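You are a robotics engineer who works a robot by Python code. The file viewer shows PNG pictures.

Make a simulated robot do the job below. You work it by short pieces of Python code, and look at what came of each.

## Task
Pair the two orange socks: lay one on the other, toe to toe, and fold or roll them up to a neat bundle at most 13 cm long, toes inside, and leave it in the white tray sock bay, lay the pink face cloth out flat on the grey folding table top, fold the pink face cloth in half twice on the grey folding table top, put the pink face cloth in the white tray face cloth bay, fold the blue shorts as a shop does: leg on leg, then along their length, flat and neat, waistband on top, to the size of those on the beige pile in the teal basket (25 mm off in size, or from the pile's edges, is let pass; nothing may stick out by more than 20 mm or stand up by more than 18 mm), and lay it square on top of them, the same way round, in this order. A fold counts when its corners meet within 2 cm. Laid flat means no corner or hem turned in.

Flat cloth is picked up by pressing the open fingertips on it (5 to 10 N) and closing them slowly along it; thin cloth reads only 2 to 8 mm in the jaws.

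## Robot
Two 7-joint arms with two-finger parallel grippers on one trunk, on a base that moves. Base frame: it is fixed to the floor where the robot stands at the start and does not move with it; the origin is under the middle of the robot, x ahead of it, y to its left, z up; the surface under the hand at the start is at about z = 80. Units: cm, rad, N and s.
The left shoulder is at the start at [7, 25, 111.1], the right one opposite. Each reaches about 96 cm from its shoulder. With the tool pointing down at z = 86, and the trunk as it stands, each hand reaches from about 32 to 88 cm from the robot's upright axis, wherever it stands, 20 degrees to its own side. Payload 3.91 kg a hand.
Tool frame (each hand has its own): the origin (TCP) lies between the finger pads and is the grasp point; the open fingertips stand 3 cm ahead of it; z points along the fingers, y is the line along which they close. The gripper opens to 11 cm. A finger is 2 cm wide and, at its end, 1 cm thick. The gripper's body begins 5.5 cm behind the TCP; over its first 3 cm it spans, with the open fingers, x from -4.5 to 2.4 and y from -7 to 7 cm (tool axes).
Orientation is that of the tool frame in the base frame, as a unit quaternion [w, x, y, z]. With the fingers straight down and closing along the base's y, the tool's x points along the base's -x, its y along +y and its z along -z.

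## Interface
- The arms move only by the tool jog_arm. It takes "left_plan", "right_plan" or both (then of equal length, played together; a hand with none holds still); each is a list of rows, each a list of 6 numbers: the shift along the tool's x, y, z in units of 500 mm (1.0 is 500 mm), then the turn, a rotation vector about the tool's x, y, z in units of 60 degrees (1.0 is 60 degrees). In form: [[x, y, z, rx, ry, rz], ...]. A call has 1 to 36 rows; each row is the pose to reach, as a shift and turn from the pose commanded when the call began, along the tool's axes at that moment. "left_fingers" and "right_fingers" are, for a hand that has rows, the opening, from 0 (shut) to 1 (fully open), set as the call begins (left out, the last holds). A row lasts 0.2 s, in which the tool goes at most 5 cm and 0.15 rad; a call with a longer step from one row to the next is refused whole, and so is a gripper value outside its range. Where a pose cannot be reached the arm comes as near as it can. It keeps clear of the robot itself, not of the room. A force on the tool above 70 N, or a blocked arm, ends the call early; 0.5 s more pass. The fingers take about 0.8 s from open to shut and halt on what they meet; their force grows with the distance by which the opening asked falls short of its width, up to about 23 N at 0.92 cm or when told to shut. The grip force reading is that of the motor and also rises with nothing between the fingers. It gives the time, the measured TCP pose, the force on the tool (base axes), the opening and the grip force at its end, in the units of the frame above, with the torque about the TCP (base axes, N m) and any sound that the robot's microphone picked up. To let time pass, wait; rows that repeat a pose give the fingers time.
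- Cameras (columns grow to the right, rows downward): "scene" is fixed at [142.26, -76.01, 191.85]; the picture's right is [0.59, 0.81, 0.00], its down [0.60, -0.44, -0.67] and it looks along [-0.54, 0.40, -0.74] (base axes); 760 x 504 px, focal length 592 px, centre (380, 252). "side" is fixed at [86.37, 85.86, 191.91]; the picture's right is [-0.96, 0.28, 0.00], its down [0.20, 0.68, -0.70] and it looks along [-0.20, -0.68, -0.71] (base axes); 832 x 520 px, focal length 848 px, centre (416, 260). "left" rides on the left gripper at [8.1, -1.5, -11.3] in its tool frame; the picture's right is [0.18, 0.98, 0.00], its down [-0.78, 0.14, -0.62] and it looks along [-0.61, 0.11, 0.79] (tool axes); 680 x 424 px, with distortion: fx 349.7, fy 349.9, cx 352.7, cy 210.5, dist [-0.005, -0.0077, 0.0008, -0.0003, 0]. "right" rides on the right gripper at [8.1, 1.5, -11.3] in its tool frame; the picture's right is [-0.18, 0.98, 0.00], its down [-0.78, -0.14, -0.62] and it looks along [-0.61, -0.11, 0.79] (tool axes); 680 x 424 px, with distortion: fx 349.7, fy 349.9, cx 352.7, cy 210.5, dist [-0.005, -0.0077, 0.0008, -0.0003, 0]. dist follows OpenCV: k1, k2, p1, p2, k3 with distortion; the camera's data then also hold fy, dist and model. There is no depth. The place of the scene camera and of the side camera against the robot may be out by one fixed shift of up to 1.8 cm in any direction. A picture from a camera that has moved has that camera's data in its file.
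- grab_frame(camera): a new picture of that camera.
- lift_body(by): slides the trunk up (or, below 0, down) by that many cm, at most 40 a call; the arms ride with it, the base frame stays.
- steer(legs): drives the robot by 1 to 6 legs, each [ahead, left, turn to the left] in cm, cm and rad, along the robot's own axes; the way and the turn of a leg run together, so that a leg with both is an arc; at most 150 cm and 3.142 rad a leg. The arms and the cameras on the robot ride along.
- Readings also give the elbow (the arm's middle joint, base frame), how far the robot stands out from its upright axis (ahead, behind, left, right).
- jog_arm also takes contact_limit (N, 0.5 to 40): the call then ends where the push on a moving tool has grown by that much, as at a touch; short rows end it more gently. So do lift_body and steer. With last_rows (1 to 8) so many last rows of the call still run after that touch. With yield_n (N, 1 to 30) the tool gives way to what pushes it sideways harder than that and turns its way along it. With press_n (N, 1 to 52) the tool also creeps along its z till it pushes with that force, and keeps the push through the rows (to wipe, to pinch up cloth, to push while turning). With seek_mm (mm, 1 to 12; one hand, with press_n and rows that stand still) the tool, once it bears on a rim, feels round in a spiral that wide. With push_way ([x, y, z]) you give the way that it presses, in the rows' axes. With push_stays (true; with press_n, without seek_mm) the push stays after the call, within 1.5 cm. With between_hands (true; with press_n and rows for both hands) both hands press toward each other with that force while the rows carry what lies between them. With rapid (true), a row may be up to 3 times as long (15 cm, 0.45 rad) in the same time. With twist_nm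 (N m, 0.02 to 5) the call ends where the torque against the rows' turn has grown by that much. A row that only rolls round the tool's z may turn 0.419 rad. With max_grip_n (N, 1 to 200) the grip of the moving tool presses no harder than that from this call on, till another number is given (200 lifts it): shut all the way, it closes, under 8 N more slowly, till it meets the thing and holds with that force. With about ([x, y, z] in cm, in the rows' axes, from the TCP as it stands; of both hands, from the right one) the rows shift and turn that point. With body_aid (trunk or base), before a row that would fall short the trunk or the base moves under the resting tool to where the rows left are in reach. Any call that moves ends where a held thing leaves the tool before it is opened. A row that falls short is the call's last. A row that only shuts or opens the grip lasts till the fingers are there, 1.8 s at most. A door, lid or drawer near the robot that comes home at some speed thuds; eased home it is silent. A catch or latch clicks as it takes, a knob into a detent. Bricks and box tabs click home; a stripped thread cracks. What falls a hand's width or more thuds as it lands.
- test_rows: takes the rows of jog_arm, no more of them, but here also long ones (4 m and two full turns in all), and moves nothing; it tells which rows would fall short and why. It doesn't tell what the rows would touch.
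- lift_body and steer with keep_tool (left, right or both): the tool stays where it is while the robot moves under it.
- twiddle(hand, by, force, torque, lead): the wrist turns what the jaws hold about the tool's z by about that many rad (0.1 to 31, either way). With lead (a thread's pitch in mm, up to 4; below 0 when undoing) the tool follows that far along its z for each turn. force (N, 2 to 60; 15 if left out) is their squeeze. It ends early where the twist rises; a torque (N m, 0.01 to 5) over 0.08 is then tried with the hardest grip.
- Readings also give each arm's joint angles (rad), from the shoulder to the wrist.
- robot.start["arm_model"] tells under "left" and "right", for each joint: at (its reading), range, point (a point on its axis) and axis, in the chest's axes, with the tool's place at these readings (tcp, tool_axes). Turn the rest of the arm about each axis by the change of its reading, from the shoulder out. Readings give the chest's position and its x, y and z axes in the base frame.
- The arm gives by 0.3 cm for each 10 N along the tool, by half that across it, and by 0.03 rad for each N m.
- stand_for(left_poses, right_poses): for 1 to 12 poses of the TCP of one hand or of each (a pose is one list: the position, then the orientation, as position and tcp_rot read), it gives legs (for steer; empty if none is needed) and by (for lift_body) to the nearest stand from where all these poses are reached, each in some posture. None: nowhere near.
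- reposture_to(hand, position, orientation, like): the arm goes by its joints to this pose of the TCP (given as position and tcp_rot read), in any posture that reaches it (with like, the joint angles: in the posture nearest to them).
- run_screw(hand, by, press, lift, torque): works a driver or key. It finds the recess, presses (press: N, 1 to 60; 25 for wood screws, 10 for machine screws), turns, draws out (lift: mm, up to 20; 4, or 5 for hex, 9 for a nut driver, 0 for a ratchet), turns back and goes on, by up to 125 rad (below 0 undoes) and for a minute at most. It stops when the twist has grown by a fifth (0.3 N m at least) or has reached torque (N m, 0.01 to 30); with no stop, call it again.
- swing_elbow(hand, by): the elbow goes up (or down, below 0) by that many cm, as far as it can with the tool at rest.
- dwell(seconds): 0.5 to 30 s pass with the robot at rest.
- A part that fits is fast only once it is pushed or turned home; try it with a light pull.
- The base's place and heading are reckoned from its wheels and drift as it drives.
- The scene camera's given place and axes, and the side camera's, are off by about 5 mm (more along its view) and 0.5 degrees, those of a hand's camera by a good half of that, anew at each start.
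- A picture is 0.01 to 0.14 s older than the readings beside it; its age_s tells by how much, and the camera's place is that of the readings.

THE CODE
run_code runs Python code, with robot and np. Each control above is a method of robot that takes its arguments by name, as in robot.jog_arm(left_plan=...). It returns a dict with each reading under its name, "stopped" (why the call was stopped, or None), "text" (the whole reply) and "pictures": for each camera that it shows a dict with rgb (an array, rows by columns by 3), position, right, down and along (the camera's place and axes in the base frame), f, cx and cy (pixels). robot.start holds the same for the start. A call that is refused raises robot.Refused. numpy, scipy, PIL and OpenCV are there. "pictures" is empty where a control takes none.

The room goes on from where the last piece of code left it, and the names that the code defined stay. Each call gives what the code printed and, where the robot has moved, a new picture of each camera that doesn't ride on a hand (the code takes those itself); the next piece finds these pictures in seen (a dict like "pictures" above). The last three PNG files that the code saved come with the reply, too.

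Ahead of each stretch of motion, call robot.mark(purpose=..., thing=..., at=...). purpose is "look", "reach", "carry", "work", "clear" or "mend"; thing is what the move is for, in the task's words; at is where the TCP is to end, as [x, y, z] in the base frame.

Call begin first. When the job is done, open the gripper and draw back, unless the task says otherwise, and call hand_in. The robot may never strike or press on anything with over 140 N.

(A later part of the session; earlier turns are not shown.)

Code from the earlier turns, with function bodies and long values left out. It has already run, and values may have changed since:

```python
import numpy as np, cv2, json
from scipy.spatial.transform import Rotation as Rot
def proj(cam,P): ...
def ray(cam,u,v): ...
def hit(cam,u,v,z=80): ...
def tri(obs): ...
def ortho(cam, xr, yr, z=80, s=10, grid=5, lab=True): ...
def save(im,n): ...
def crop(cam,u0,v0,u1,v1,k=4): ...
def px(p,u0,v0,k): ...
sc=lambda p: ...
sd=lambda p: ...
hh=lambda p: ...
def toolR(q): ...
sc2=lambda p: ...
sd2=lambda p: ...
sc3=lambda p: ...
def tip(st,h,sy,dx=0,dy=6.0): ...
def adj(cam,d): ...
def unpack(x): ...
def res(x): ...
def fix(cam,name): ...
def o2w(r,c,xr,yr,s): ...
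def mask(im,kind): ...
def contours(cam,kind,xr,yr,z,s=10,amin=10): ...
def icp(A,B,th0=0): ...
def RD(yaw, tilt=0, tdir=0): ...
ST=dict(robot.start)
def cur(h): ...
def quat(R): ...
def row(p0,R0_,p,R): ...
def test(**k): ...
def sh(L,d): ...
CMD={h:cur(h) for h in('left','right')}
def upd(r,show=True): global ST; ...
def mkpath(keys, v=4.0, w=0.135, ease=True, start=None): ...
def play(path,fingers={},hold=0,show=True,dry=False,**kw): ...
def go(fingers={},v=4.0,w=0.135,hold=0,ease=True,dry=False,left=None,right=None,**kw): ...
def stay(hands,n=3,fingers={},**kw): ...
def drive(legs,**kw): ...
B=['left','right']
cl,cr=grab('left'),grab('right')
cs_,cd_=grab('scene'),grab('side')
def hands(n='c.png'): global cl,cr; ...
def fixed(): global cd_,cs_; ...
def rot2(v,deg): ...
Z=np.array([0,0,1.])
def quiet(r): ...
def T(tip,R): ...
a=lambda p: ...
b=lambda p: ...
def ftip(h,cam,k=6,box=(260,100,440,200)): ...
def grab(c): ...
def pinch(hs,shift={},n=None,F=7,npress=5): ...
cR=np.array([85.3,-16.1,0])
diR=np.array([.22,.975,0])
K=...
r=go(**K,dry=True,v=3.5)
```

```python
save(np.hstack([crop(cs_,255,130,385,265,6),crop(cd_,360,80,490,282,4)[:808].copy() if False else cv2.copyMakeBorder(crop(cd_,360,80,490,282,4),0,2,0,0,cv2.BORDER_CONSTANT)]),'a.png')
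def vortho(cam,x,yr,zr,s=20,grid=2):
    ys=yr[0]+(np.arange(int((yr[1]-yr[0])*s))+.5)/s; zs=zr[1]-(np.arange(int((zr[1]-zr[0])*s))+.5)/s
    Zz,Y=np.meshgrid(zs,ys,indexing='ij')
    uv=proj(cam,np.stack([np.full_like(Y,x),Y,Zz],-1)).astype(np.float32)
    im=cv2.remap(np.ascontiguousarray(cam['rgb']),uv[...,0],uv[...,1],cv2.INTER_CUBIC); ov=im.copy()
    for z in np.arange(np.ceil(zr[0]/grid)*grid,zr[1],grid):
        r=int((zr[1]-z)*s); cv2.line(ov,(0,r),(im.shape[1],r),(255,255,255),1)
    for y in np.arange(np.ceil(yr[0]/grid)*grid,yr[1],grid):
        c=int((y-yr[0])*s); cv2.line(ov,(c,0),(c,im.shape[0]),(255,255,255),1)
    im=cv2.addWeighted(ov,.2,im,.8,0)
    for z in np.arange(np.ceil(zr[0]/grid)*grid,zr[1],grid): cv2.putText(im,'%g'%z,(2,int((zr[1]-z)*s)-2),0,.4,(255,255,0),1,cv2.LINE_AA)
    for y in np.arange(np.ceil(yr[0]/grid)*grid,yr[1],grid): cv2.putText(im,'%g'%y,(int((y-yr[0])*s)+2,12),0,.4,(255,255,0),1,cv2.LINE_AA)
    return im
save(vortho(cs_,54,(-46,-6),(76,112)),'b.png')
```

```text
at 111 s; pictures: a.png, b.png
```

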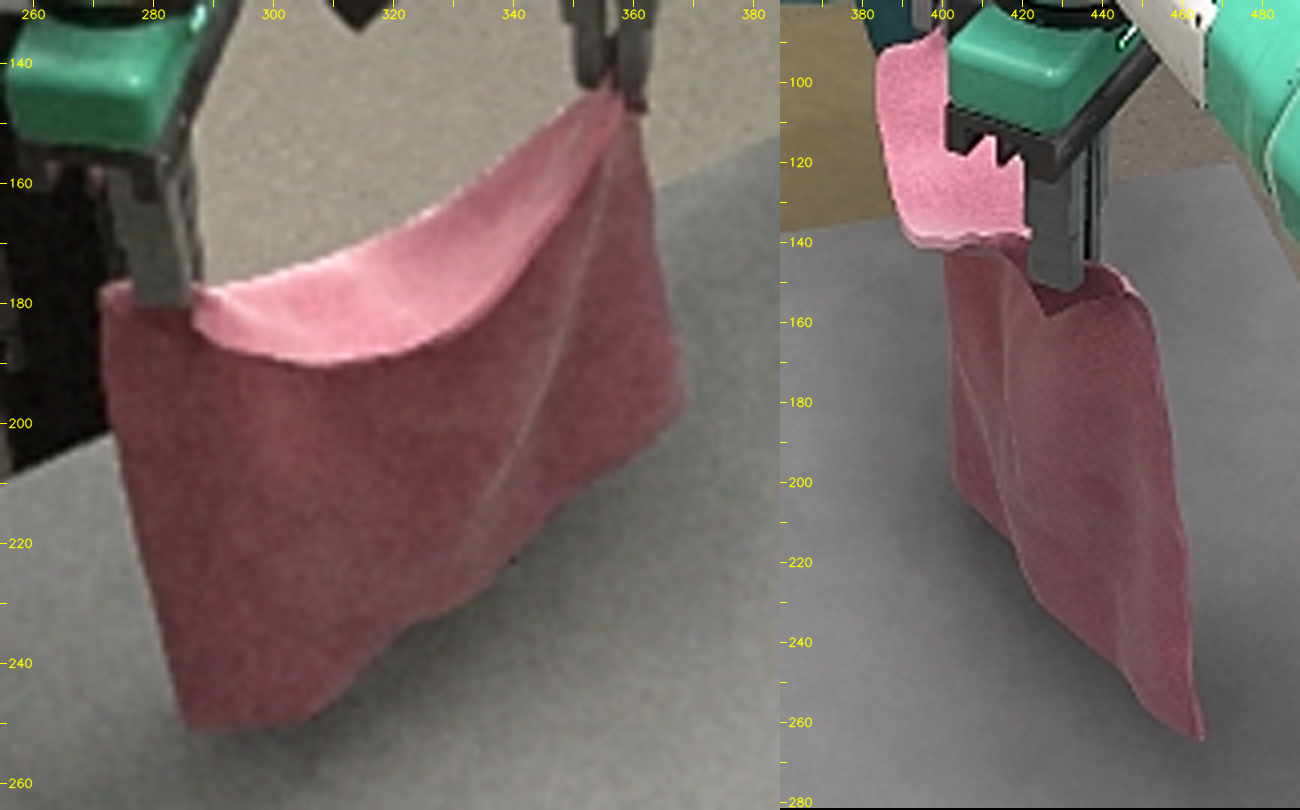

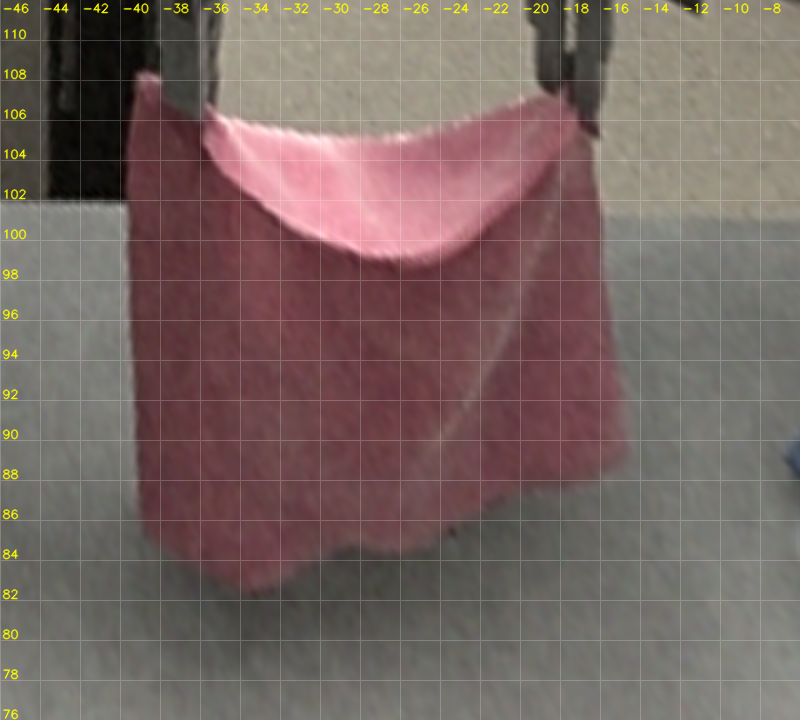

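```python
print(tri([(cs_,368,198),(cd_,464.7,265)]),tri([(cs_,285.5,250.3),(cd_,403,201)]))
yl,yr=-16.7,-36.3
def two(xs): return dict(left=[((x,yl,z+3),RD(-45)) for x,z in xs],right=[((x,yr,z+3.25),RD(-135)) for x,z in xs])
K=two([(46,106),(46.5,103),(51,98.5),(59,91.5),(66,86),(68.5,83.8)])
robot.mark(purpose='work',thing='lay the pink face cloth flat',at=[68.5,-26.5,83.5])
r=go(**K,dry=True,v=2.5)
if 'every row' in r['text']:
    go(**K,v=2.5)
    hands();fixed()
    save(np.hstack([ortho(cs_,(40,80),(-46,-6),z=80.3,s=18,grid=2),ortho(cd_,(40,80),(-46,-6),z=80.3,s=18,grid=2)]),'a.png')
```

```text
(array([ 49.57127933, -11.98823114,  84.39867684]), [0.31, 0.31]) (array([ 52.37597462, -37.04793893,  80.93937195]), [1.83, 1.83])
18 rows: every row is in reach
t=115.5 stopped=None
 left p=[68.56, -16.84, 87.1] F=[0.2, -0.3, -0.1] w=0.47 g=23.0
 right p=[68.39, -36.22, 86.81] F=[-0.1, -0.3, -0.3] w=0.3 g=22.6
  note: ["left joints allow a turn about the tool's z of: [3.316, -2.618]", "right joints allow a turn about the tool's z of: [2.618, -3.316]"]
at 116 s; pictures: scene, side, c.png, a.png
```

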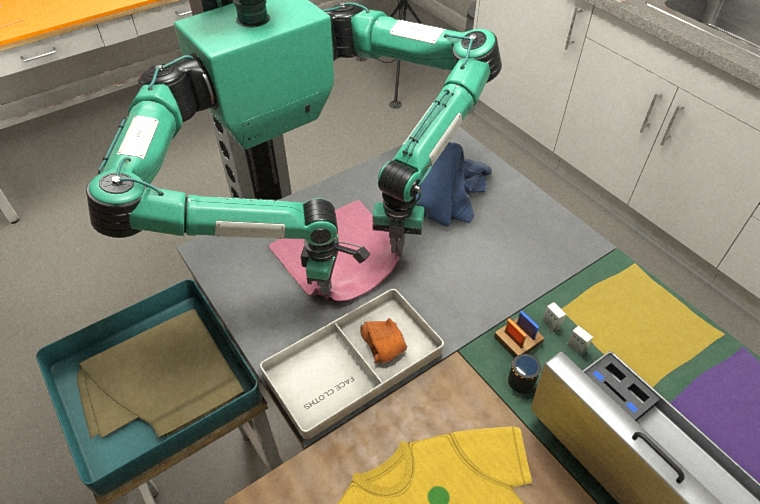

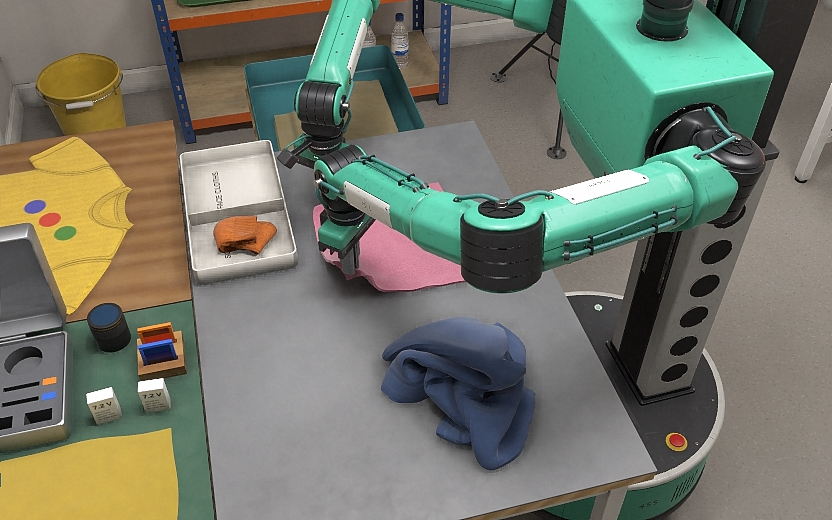

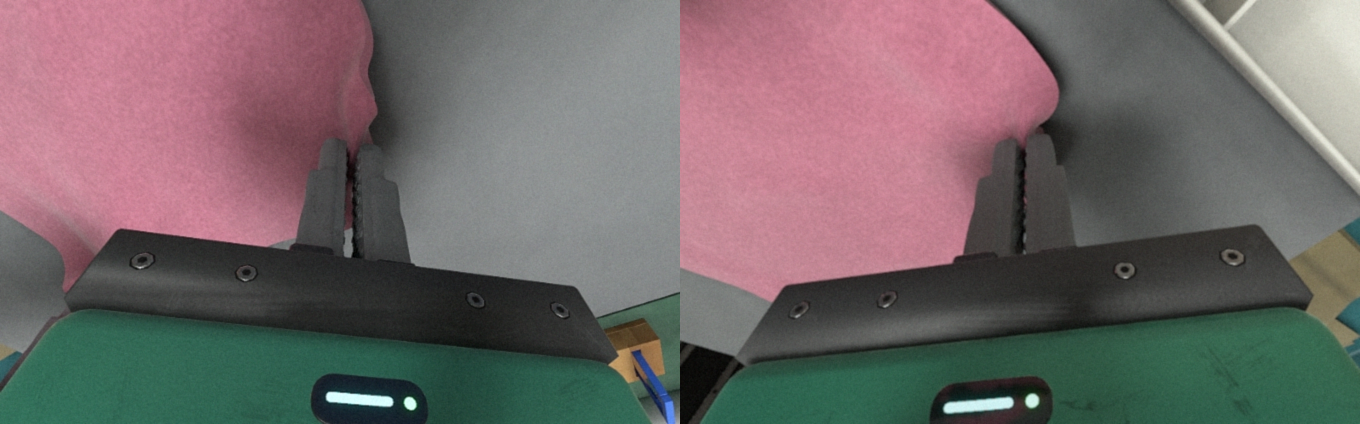

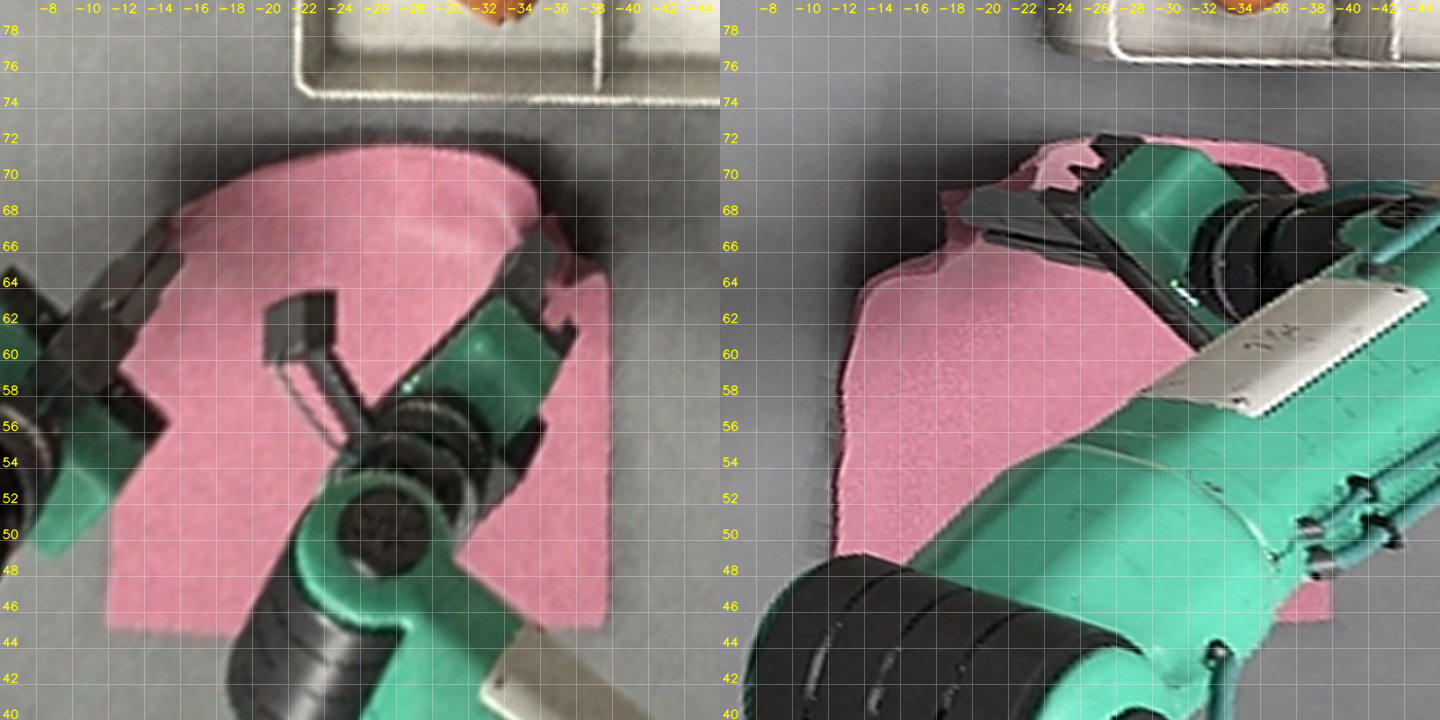

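```python
go(left=[((69.5,-15.9,84.8),RD(-45)),((69.6,-15.8,83.4),RD(-45))],right=[((69.3,-36.5,85),RD(-135)),((69.4,-36.5,83.65),RD(-135))],v=1.2)
stay(B,4,press_n=4,push_stays=True)
hands()
save(np.hstack([crop(cl,240,60,460,240,3),crop(cr,240,60,460,240,3)]),'a.png')
```

```text
t=116.9 stopped=None
 left p=[69.68, -15.87, 83.69] F=[0.0, -0.6, -0.2] w=0.47 g=22.5
 right p=[69.3, -36.4, 83.63] F=[-0.5, -0.4, 5.0] w=0.3 g=23.0
  note: ["left joints allow a turn about the tool's z of: [3.316, -2.618]", "right joints allow a turn about the tool's z of: [2.618, -3.142]"]
t=118.1 stopped=None
 left p=[69.67, -15.91, 83.21] F=[0.1, -0.4, 3.4] w=0.47 g=23.2
 right p=[69.29, -36.41, 83.65] F=[-0.2, 0.0, 3.8] w=0.3 g=23.1
  note: ["left joints allow a turn about the tool's z of: [3.316, -2.618]", "right joints allow a turn about the tool's z of: [2.618, -3.142]"]
at 118 s; pictures: scene, side, c.png, a.png
```

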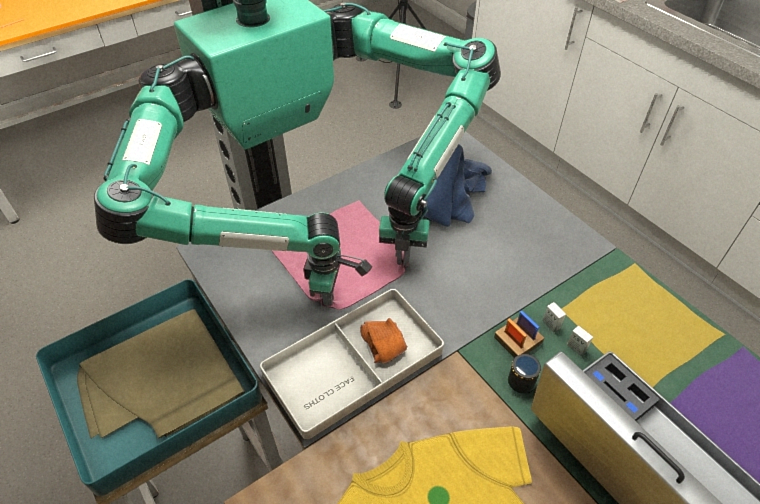

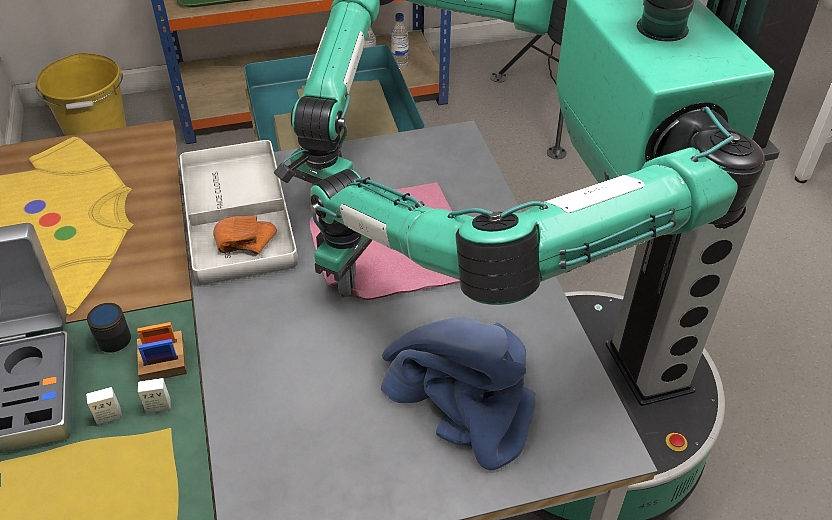

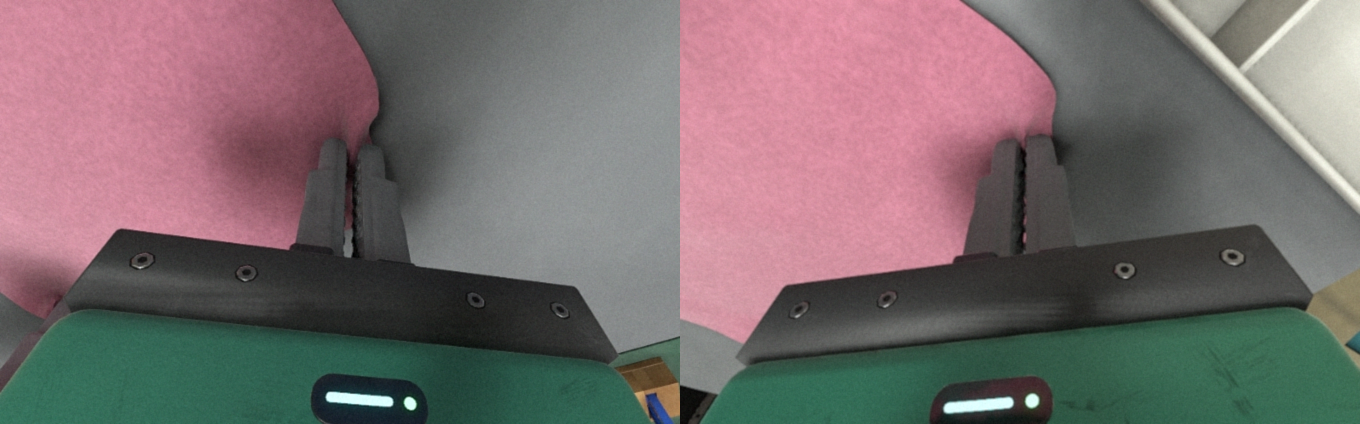

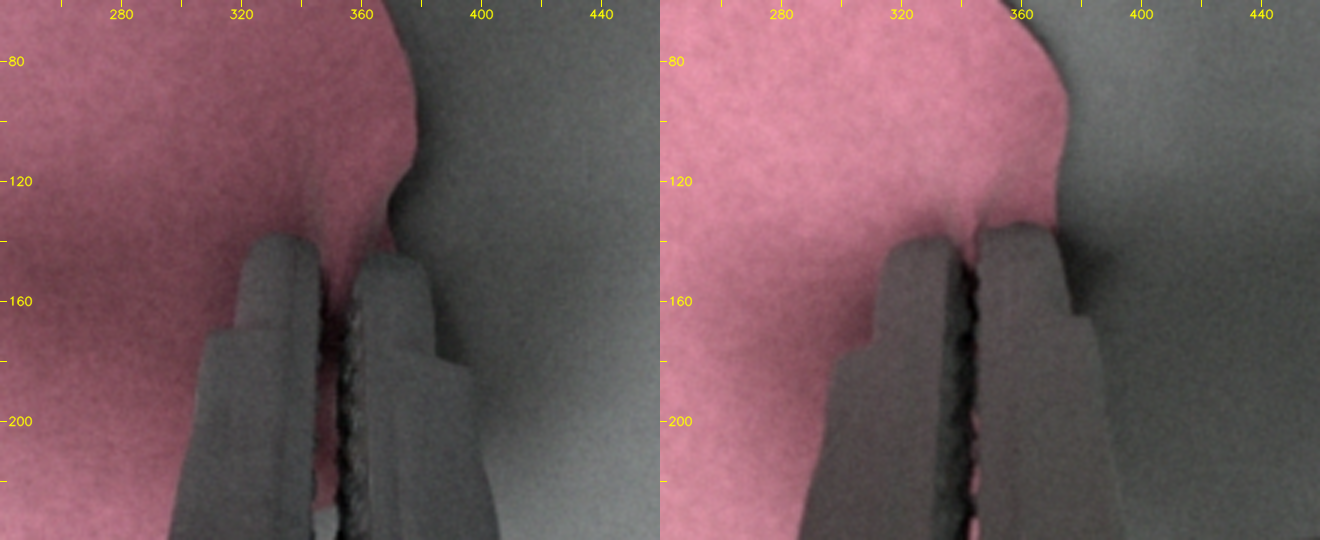

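```python
oL=np.array([.707,.707,0]); oR=np.array([.707,-.707,0])
robot.mark(purpose='clear',thing='pink face cloth corners',at=[70.5,-26,88])
play({h:[(CMD[h][0]+o*s+Z*z,CMD[h][1]) for s,z in((1.2,0),(1.45,0),(1.45,0),(1.45,1.0),(1.45,3),(1.45,4.5))] for h,o in(('left',oL),('right',oR))},fingers=dict(left=3.2,right=3.2))
hands();fixed()
save(np.hstack([ortho(cl,(60,78),(-24,-6),z=80.25,s=36,grid=1),ortho(cr,(60,78),(-46,-28),z=80.45,s=36,grid=1)]),'a.png')
```

```text
t=119.8 stopped=None
 left p=[70.68, -14.84, 87.56] F=[0.2, -0.2, -0.6] w=3.17 g=0.1
 right p=[70.3, -37.48, 88.02] F=[-0.1, -0.4, -0.3] w=3.2 g=0.0
  note: ["left joints allow a turn about the tool's z of: [3.316, -2.793]", "right joints allow a turn about the tool's z of: [2.793, -3.142]"]
at 120 s; pictures: scene, side, c.png, a.png
```

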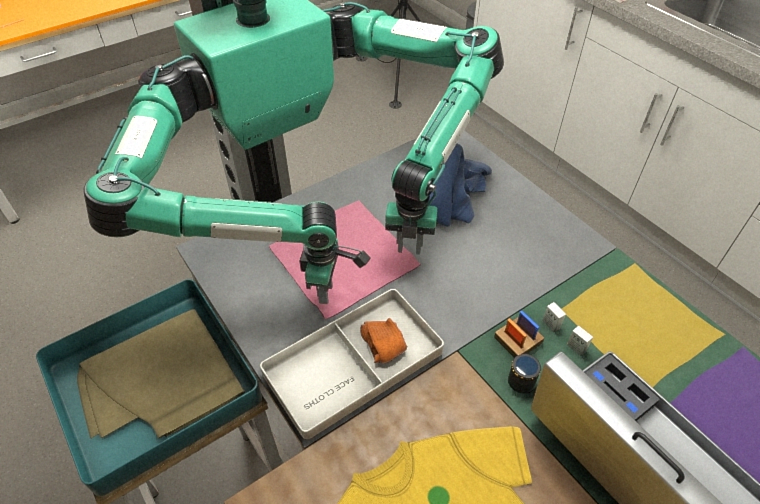

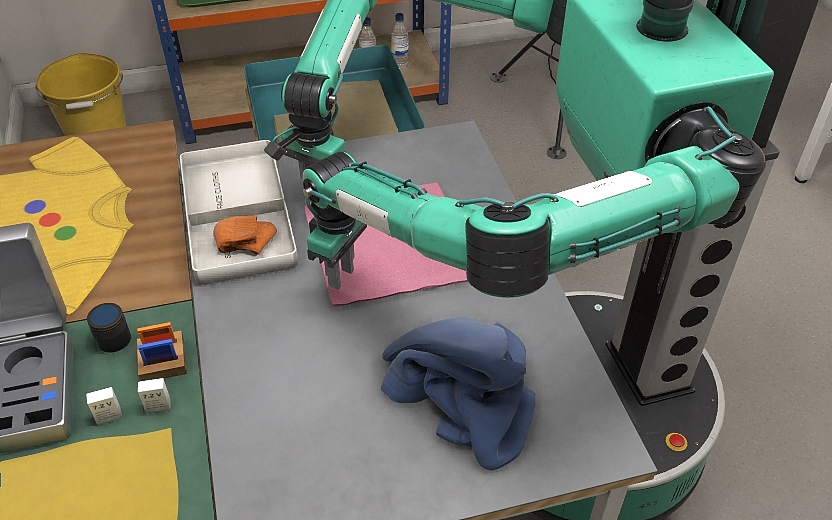

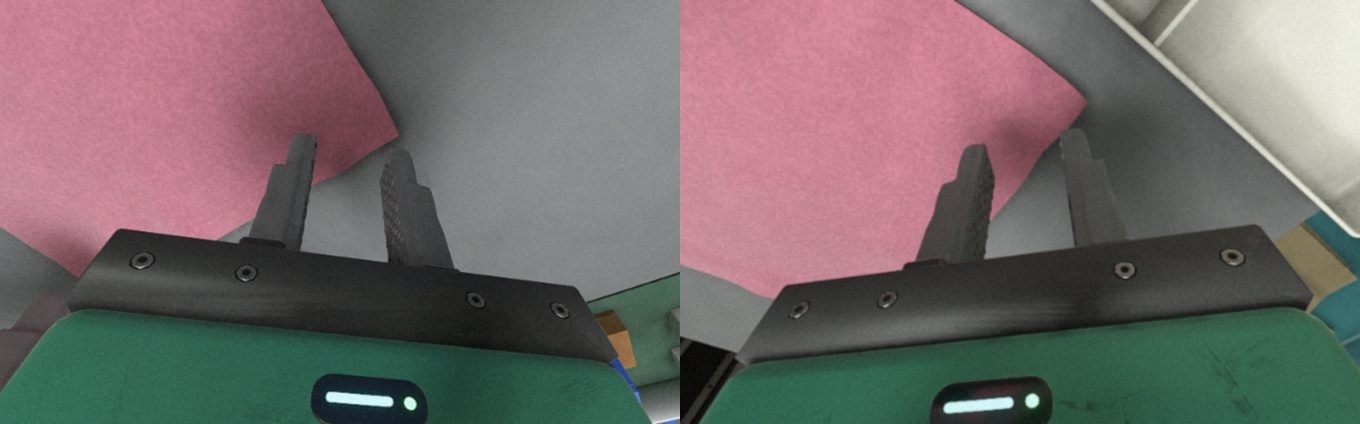

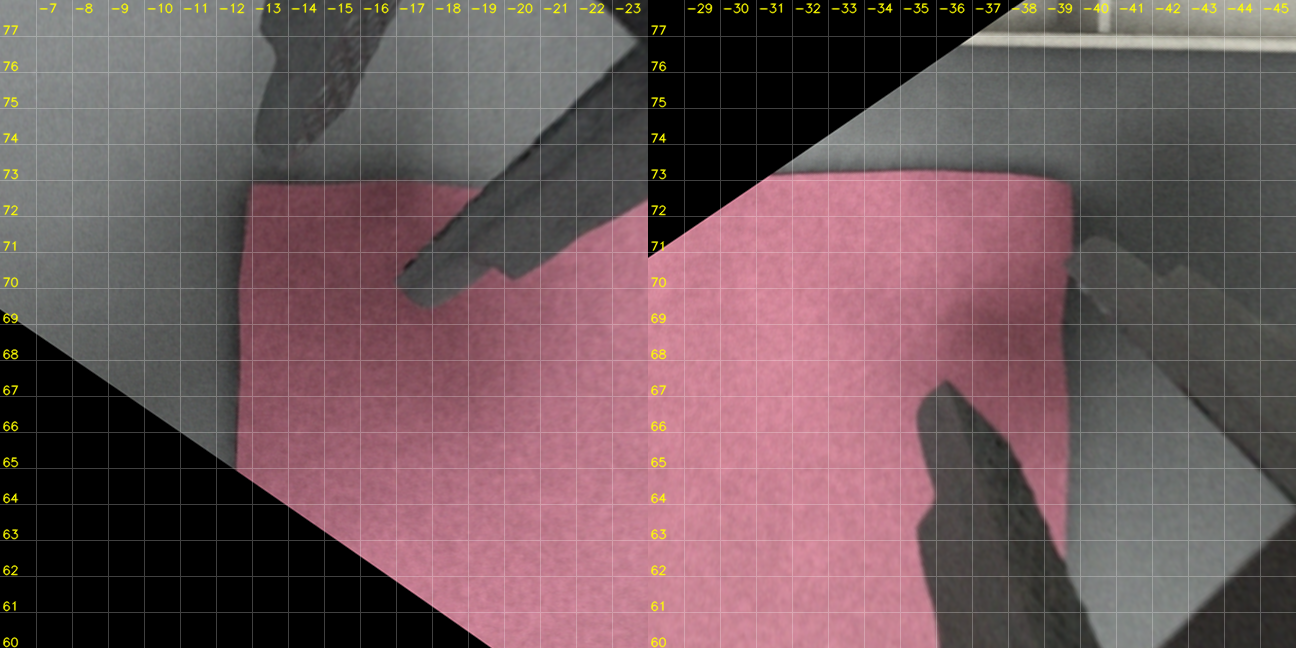

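```python
save(np.hstack([ortho(cs_,(40,80),(-46,-6),z=80.3,s=18,grid=2),ortho(cd_,(40,80),(-46,-6),z=80.3,s=18,grid=2)]),'a.png')
def foldK(h,x0,y0,x1,y1,yaw0,yaw1,tilt,tdir,z0=80.3,z1=81.6,H=None,ph=(25,55,90,125,155,180)):
    a=np.array([x0,y0]);b=np.array([x1,y1]); Rr=np.linalg.norm(b-a)/2; H=H or 0.85*Rr
    out=[]
    for f in ph:
        t=(1-np.cos(np.radians(f)))/2; u=f/180
        out.append(T((*(a+(b-a)*t),z0+(z1-z0)*t+H*np.sin(np.radians(f))),RD(yaw0+(yaw1-yaw0)*u,tilt*u**1.3,tdir)))
    return out
for tilt in(15,25,35):
  for dz in(0,8,14):
    K=dict(left=foldK('left',69.5,-16.4,48.6,-15.4,-45,-135,tilt,0),right=foldK('right',69.5,-36.4,48.6,-36.2,-135,-45,tilt,0))
    K={h:sh(k,(0,0,dz)) for h,k in K.items()}
    print(tilt,dz,end=' '); r=robot.test_rows(**{h+'_plan':[row(*CMD[h],*k) for k in K[h]] for h in K}); print(r['text'][:230])
```

```text
15 0 every row is in reach
15 8 every row is in reach
15 14 every row is in reach
25 0 right hand would fall short: row 5, 6 (row 5: joint 4 at its end (1 is at the shoulder); short by 1.1 cm and 0.052 rad; the last pose is in reach with the trunk moved by 5.0 cm; with body_aid the robot looks for a place from which
25 8 every row is in reach
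25 14 every row is in reach
35 0 right hand would fall short: row 5, 6 (row 5: joint 4 at its end (1 is at the shoulder); short by 3.7 cm and 0.192 rad; the last pose is in reach with the trunk moved by 10.0 cm; with body_aid the robot looks for a place from whic
35 8 every row is in reach
35 14 right hand would fall short: row 6 (row 6: joint 3, 5 at its end (1 is at the shoulder); short by 0.7 cm and 0.035 rad; another posture of the arm reaches the last pose; with body_aid the robot looks for a place from which the row
at 120 s; pictures: scene, side, a.png
```

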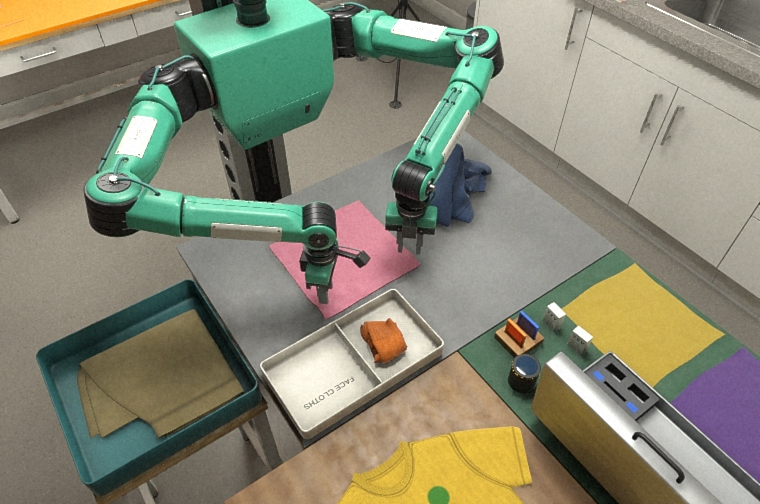

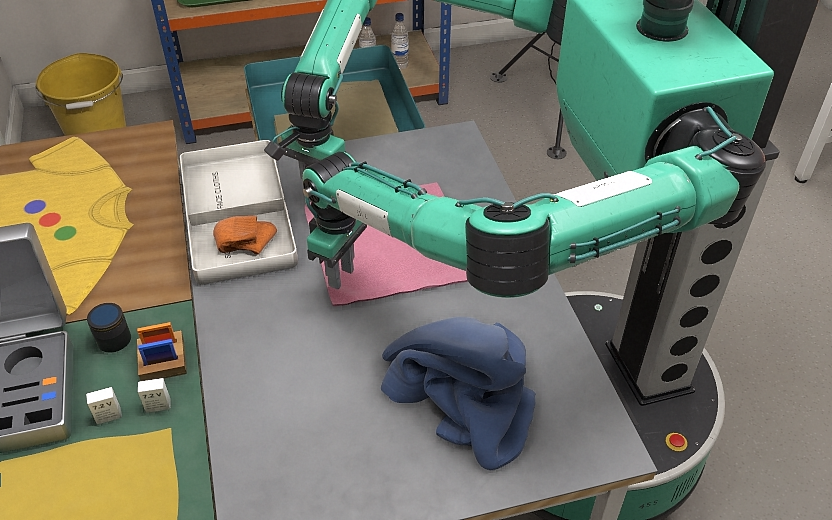

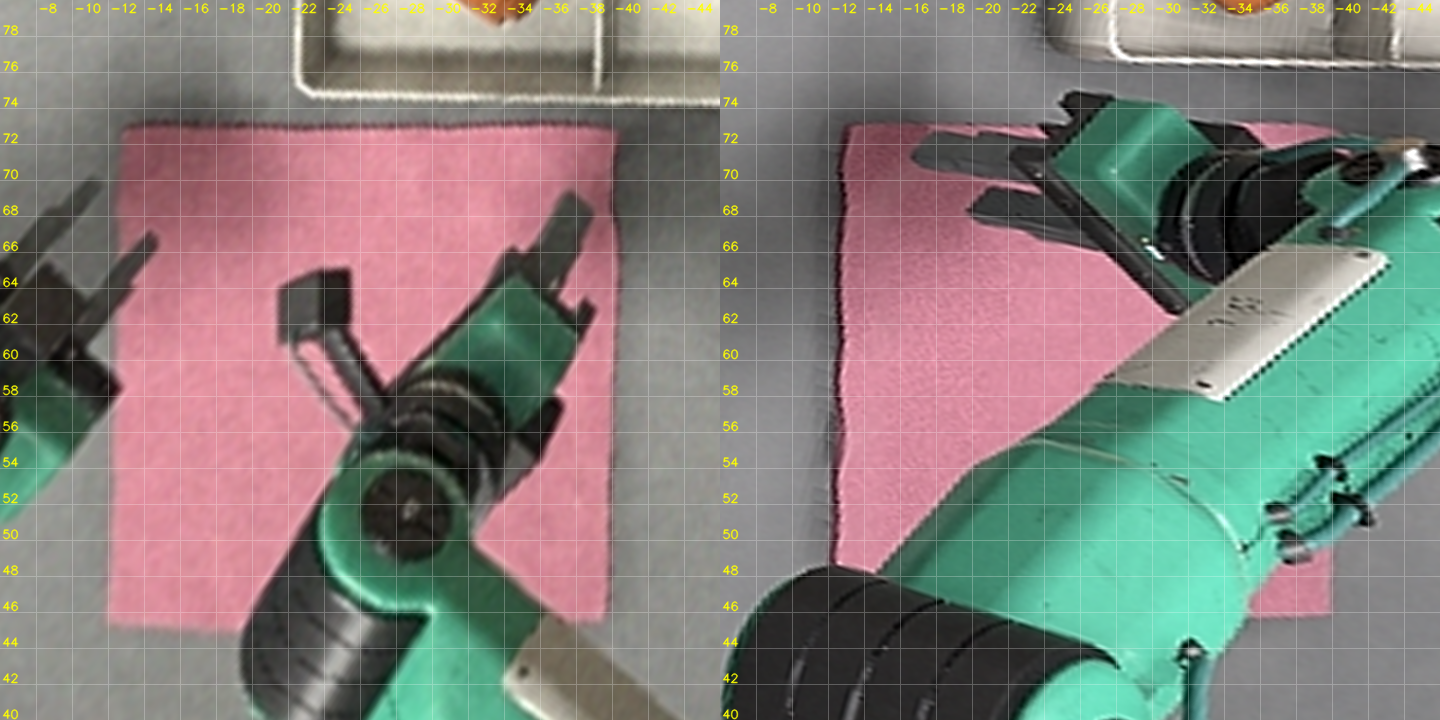

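```python
def lift(by,**kw):
    r=robot.lift_body(by=by,**kw); upd(r); print(r['chest position'])
    for h in CMD: CMD[h]=cur(h)
    return r
FL=np.array([72.9,-13.0,0]); FR=np.array([72.95,-39.8,0])
robot.mark(purpose='reach',thing='far corners of the flat face cloth',at=list(FR-oR*3.3+Z*83.5))
lift(7)
go(left=[(FL-oL*3.3+Z*83.5,RD(-45))],right=[(FR-oR*3.3+Z*83.85,RD(-135))],v=2.5,fingers=dict(left=3.5,right=3.5))
stay(B,5,press_n=8,push_stays=True)
def bal(h):
    p,R=cur(h); F=np.array(ST[h+'_wrist_force']); t=np.array(ST[h+'_wrist_torque'])-np.cross(R[:,2]*.03,F)
    c=np.cross(Z,t)/max(F[2],.5)*100
    return np.round([c@R[:,0],c@R[:,1]],2), np.round(R[:,1],2)
print(bal('left'),bal('right'))
hands()
save(np.hstack([crop(cl,240,60,460,240,3),crop(cr,240,60,460,240,3)]),'a.png')
```

```text
t=121.2 stopped=None
 left p=[70.79, -14.85, 94.47] F=[0.0, 0.2, 0.1] w=3.17 g=0.0
 right p=[70.37, -37.45, 94.88] F=[0.1, -0.4, -0.1] w=3.2 g=0.1
[10.57, -19.77, 117.88]
t=122.9 stopped=None
 left p=[70.49, -15.33, 83.58] F=[-0.1, -0.3, 0.2] w=3.48 g=0.0
 right p=[70.6, -37.53, 83.95] F=[0.3, -0.4, -0.3] w=3.5 g=0.0
  note: ["left joints allow a turn about the tool's z of: [3.316, -2.618]", "right joints allow a turn about the tool's z of: [2.793, -3.142]"]
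t=124.0 stopped=None
 left p=[70.48, -15.32, 83.19] F=[-0.1, 1.2, 8.4] w=3.45 g=0.0
 right p=[70.55, -37.56, 83.46] F=[0.5, -2.2, 8.3] w=3.5 g=0.0
  note: ["left joints allow a turn about the tool's z of: [3.316, -2.618]", "right joints allow a turn about the tool's z of: [2.793, -3.142]"]
(array([-0.15, -0.46]), array([0.71, 0.7 , 0.01])) (array([-0.33, -2.66]), array([ 0.71, -0.7 ,  0.  ]))
at 124 s; pictures: scene, side, c.png, a.png
```

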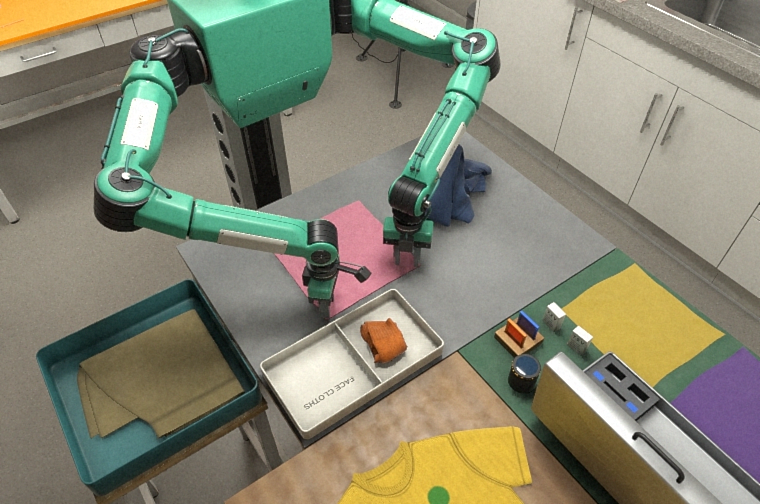

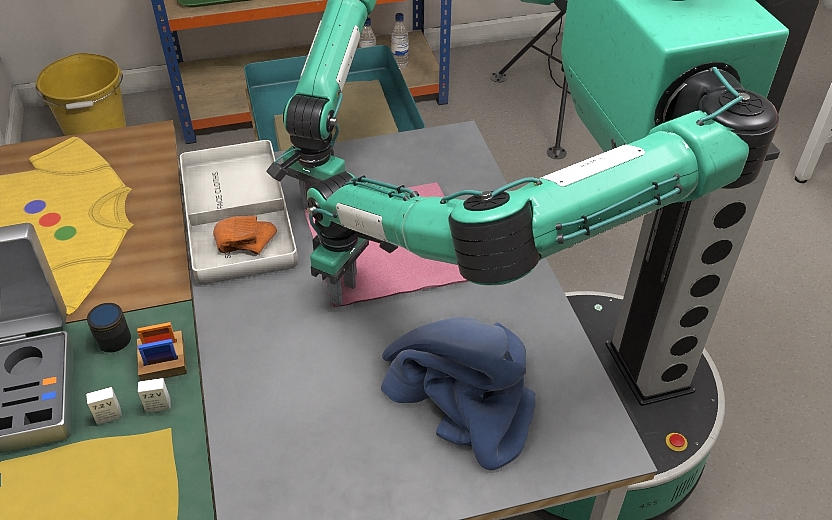

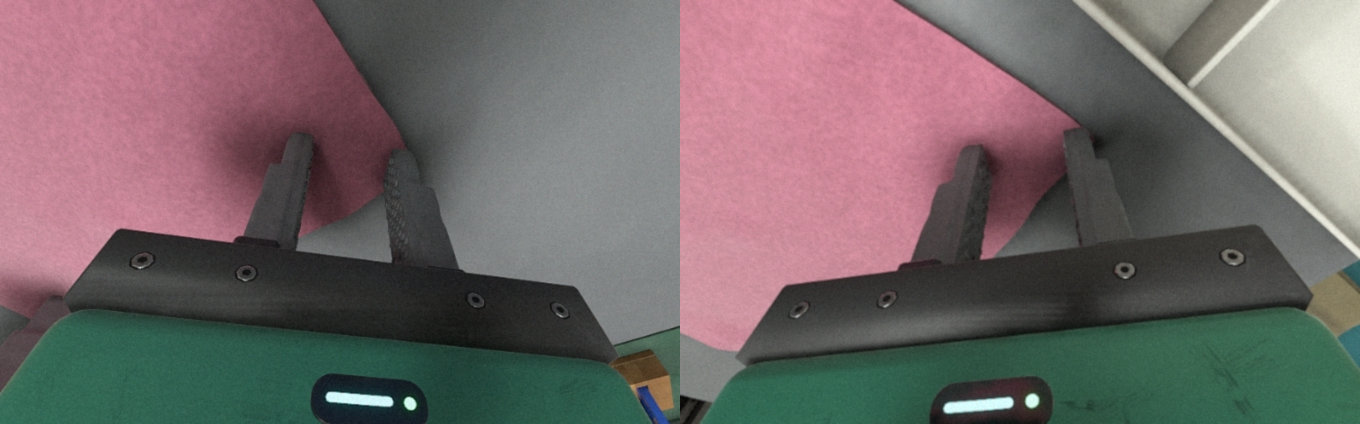

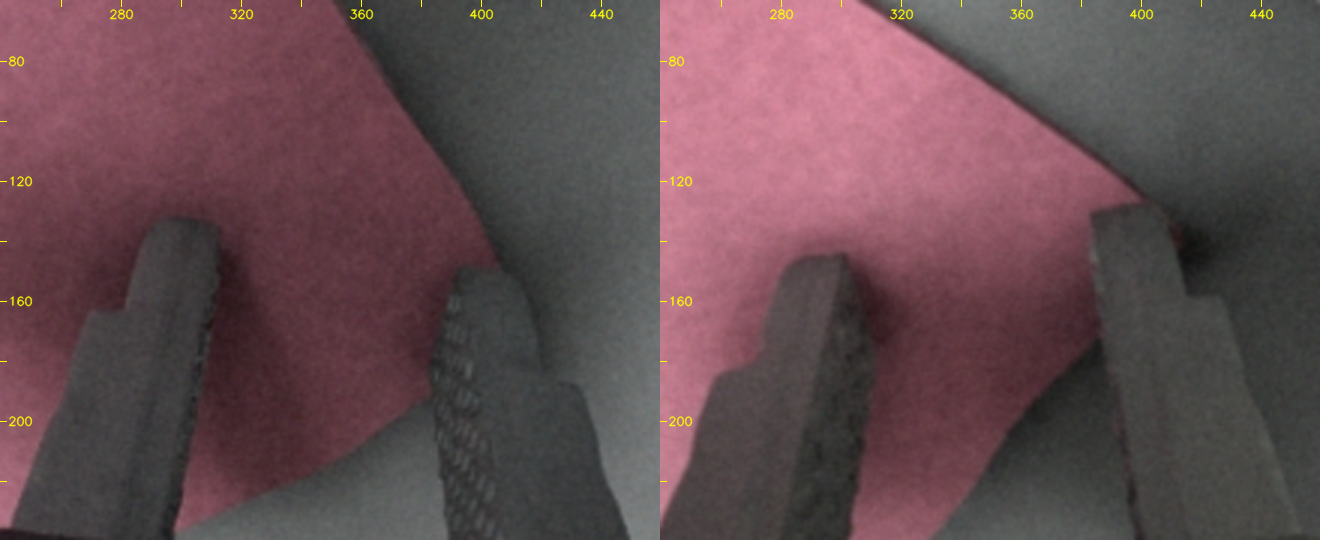

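```python
def level(h,deg,F=8):
    # deg>0 lowers the finger on the tool's +y side
    p,R=CMD[h]; tp=p+3*R[:,2]; R2=R@Rot.from_rotvec([np.radians(deg),0,0]).as_matrix()
    return T(tp,R2)
print(np.round(level('right',1)[1][:,1],3))
play({'left':[CMD['left']]*3,'right':[level('right',1.0)]*3},press_n=8,push_stays=True)
print(bal('left'),bal('right'))
```

```text
[ 0.707 -0.707 -0.017]
t=124.8 stopped=None
 left p=[70.48, -15.32, 83.2] F=[-0.1, 0.9, 7.1] w=3.48 g=0.1
 right p=[70.62, -37.56, 83.47] F=[-0.8, -1.8, 7.5] w=3.5 g=0.0
  note: ["left joints allow a turn about the tool's z of: [3.316, -2.618]", "right joints allow a turn about the tool's z of: [2.793, -3.142]"]
(array([-0.19, -0.35]), array([0.71, 0.7 , 0.01])) (array([-0.01, -0.62]), array([ 0.71, -0.7 , -0.01]))
at 125 s; pictures: scene, side
```

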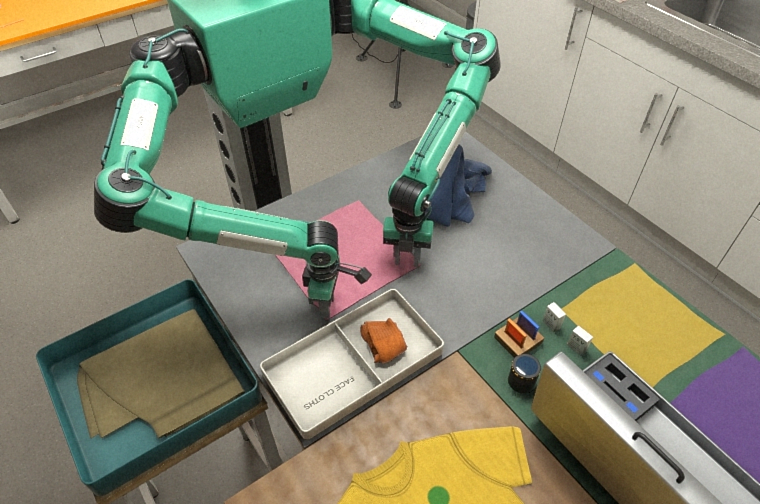

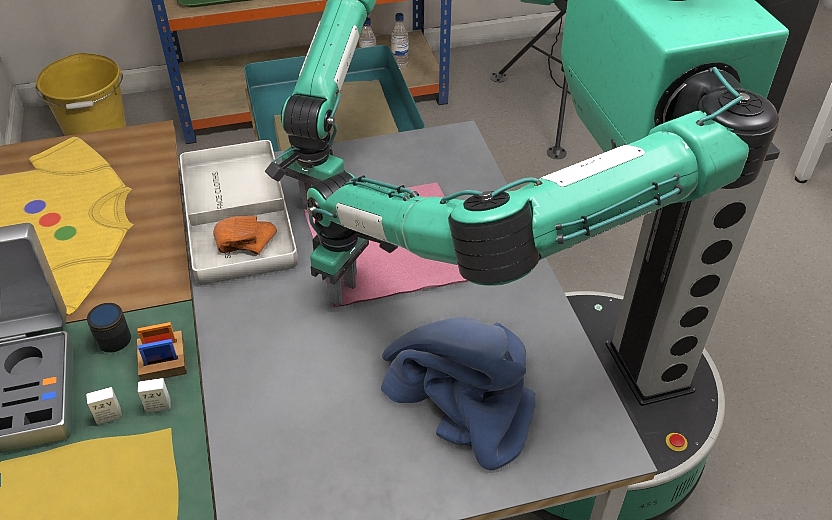

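```python
def shut(shift,F=8,n=None):
    hs=list(shift); w=max(ST[h+'_grip_width'] for h in hs); n=n or int(np.ceil((w-0.5)/0.29))
    path={h:[(CMD[h][0]+np.array(shift[h],float)*min(1,(i+1.5)/n),CMD[h][1]) for i in range(n)] for h in hs}
    return play(path,fingers={h:0 for h in hs},press_n=F,max_grip_n=7)
shut(dict(left=-oL*1.4,right=-oR*1.4))
hands()
save(np.hstack([crop(cl,240,60,460,240,3),crop(cr,240,60,460,240,3)]),'a.png')
```

```text
t=127.7 stopped=None
 left p=[69.59, -16.29, 83.17] F=[1.8, 0.8, 8.6] w=0.6 g=7.5
 right p=[69.71, -36.61, 83.49] F=[1.9, -1.3, 8.6] w=0.0 g=5.2
  note: ["left joints allow a turn about the tool's z of: [3.316, -2.618]", "right joints allow a turn about the tool's z of: [2.793, -3.142]"]
at 128 s; pictures: scene, side, c.png, a.png
```

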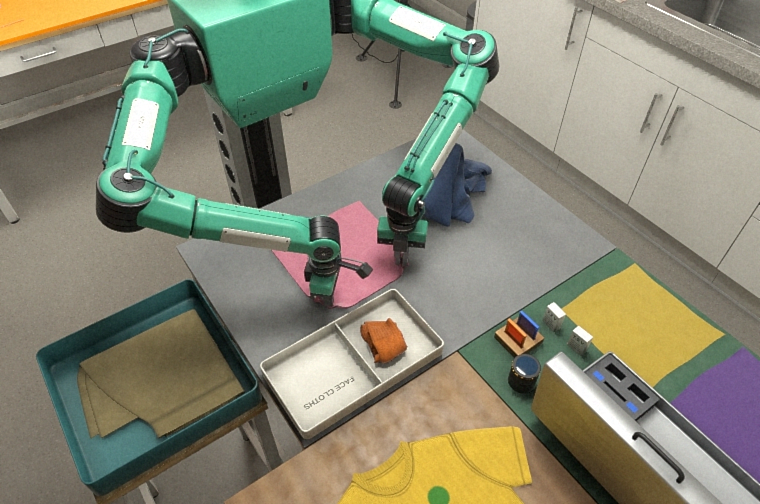

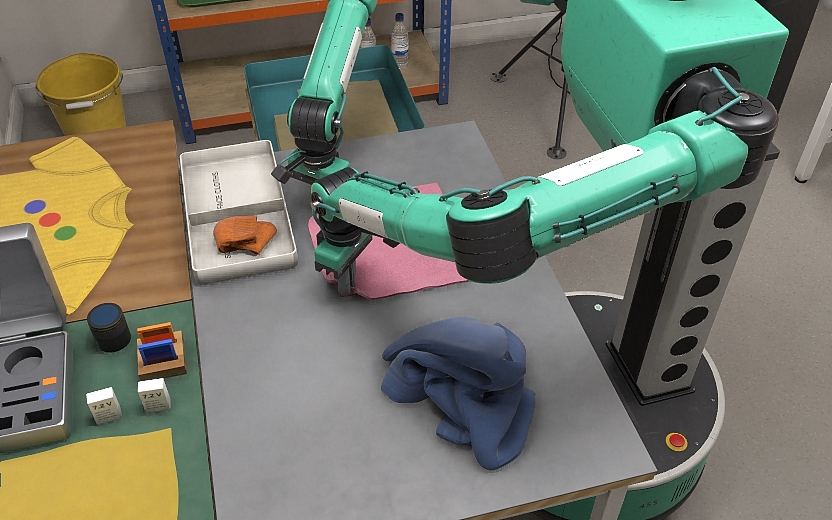

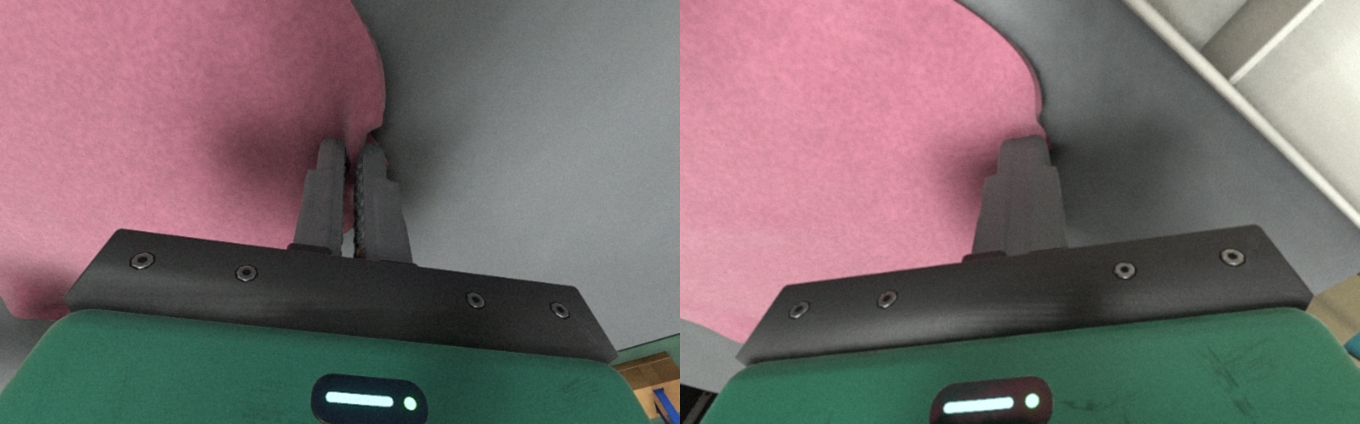

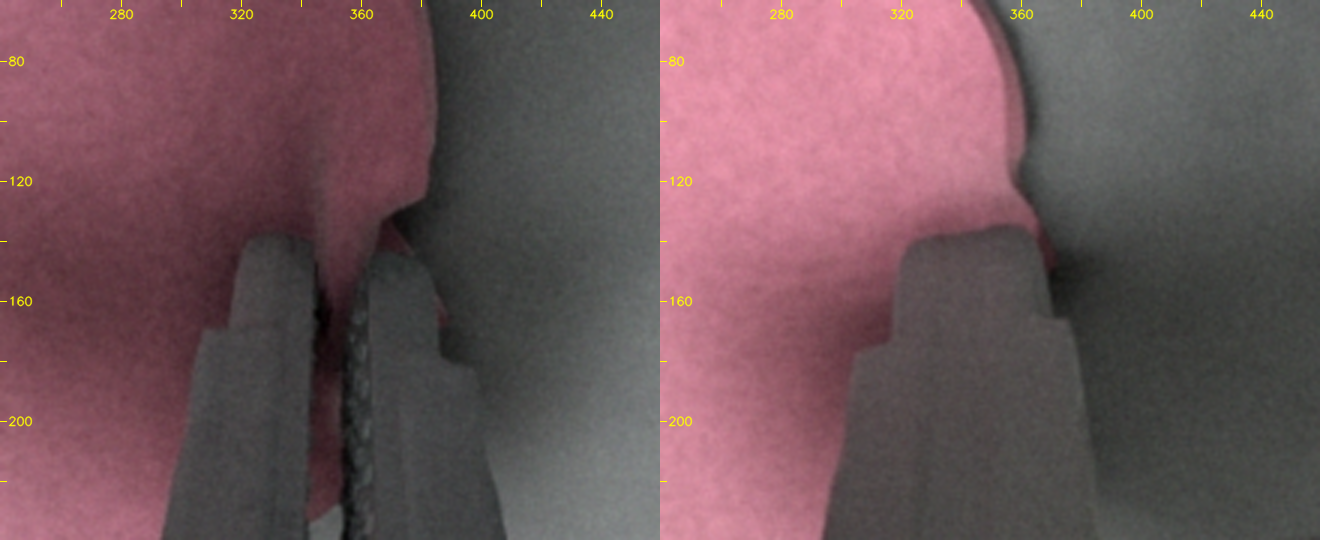

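```python
robot.mark(purpose='mend',thing='right far corner of the face cloth',at=[69.5,-38,83.5])
p0,R_=CMD['right']
play({'right':[(p0+oR*s+Z*z,R_) for s,z in((1.2,0.1),(1.45,0.1),(1.45,0.15),(1.45,1.5))]},fingers=dict(right=3.4),max_grip_n=200)
go(right=[((70,-37.8,85.8),RD(-110)),((69.5,-38,85),RD(-90))],fingers=dict(right=4.4))
hands()
save(ortho(cr,(60,78),(-46,-28),z=80.45,s=36,grid=1),'a.png')
```

```text
t=129.0 stopped=None
 left p=[69.59, -16.3, 83.17] F=[1.1, 1.5, 8.9] w=0.6 g=7.9
 right p=[70.64, -37.61, 84.62] F=[-0.1, -0.2, 0.1] w=3.4 g=0.1
  note: ["right joints allow a turn about the tool's z of: [2.793, -3.142]"]
t=131.0 stopped=None
 left p=[69.59, -16.29, 83.17] F=[1.1, 1.2, 8.7] w=0.6 g=7.9
 right p=[69.42, -37.92, 84.93] F=[0.0, -0.3, 0.0] w=4.4 g=0.1
  note: ["right joints allow a turn about the tool's z of: [3.491, -2.443]"]
at 131 s; pictures: scene, side, c.png, a.png
```

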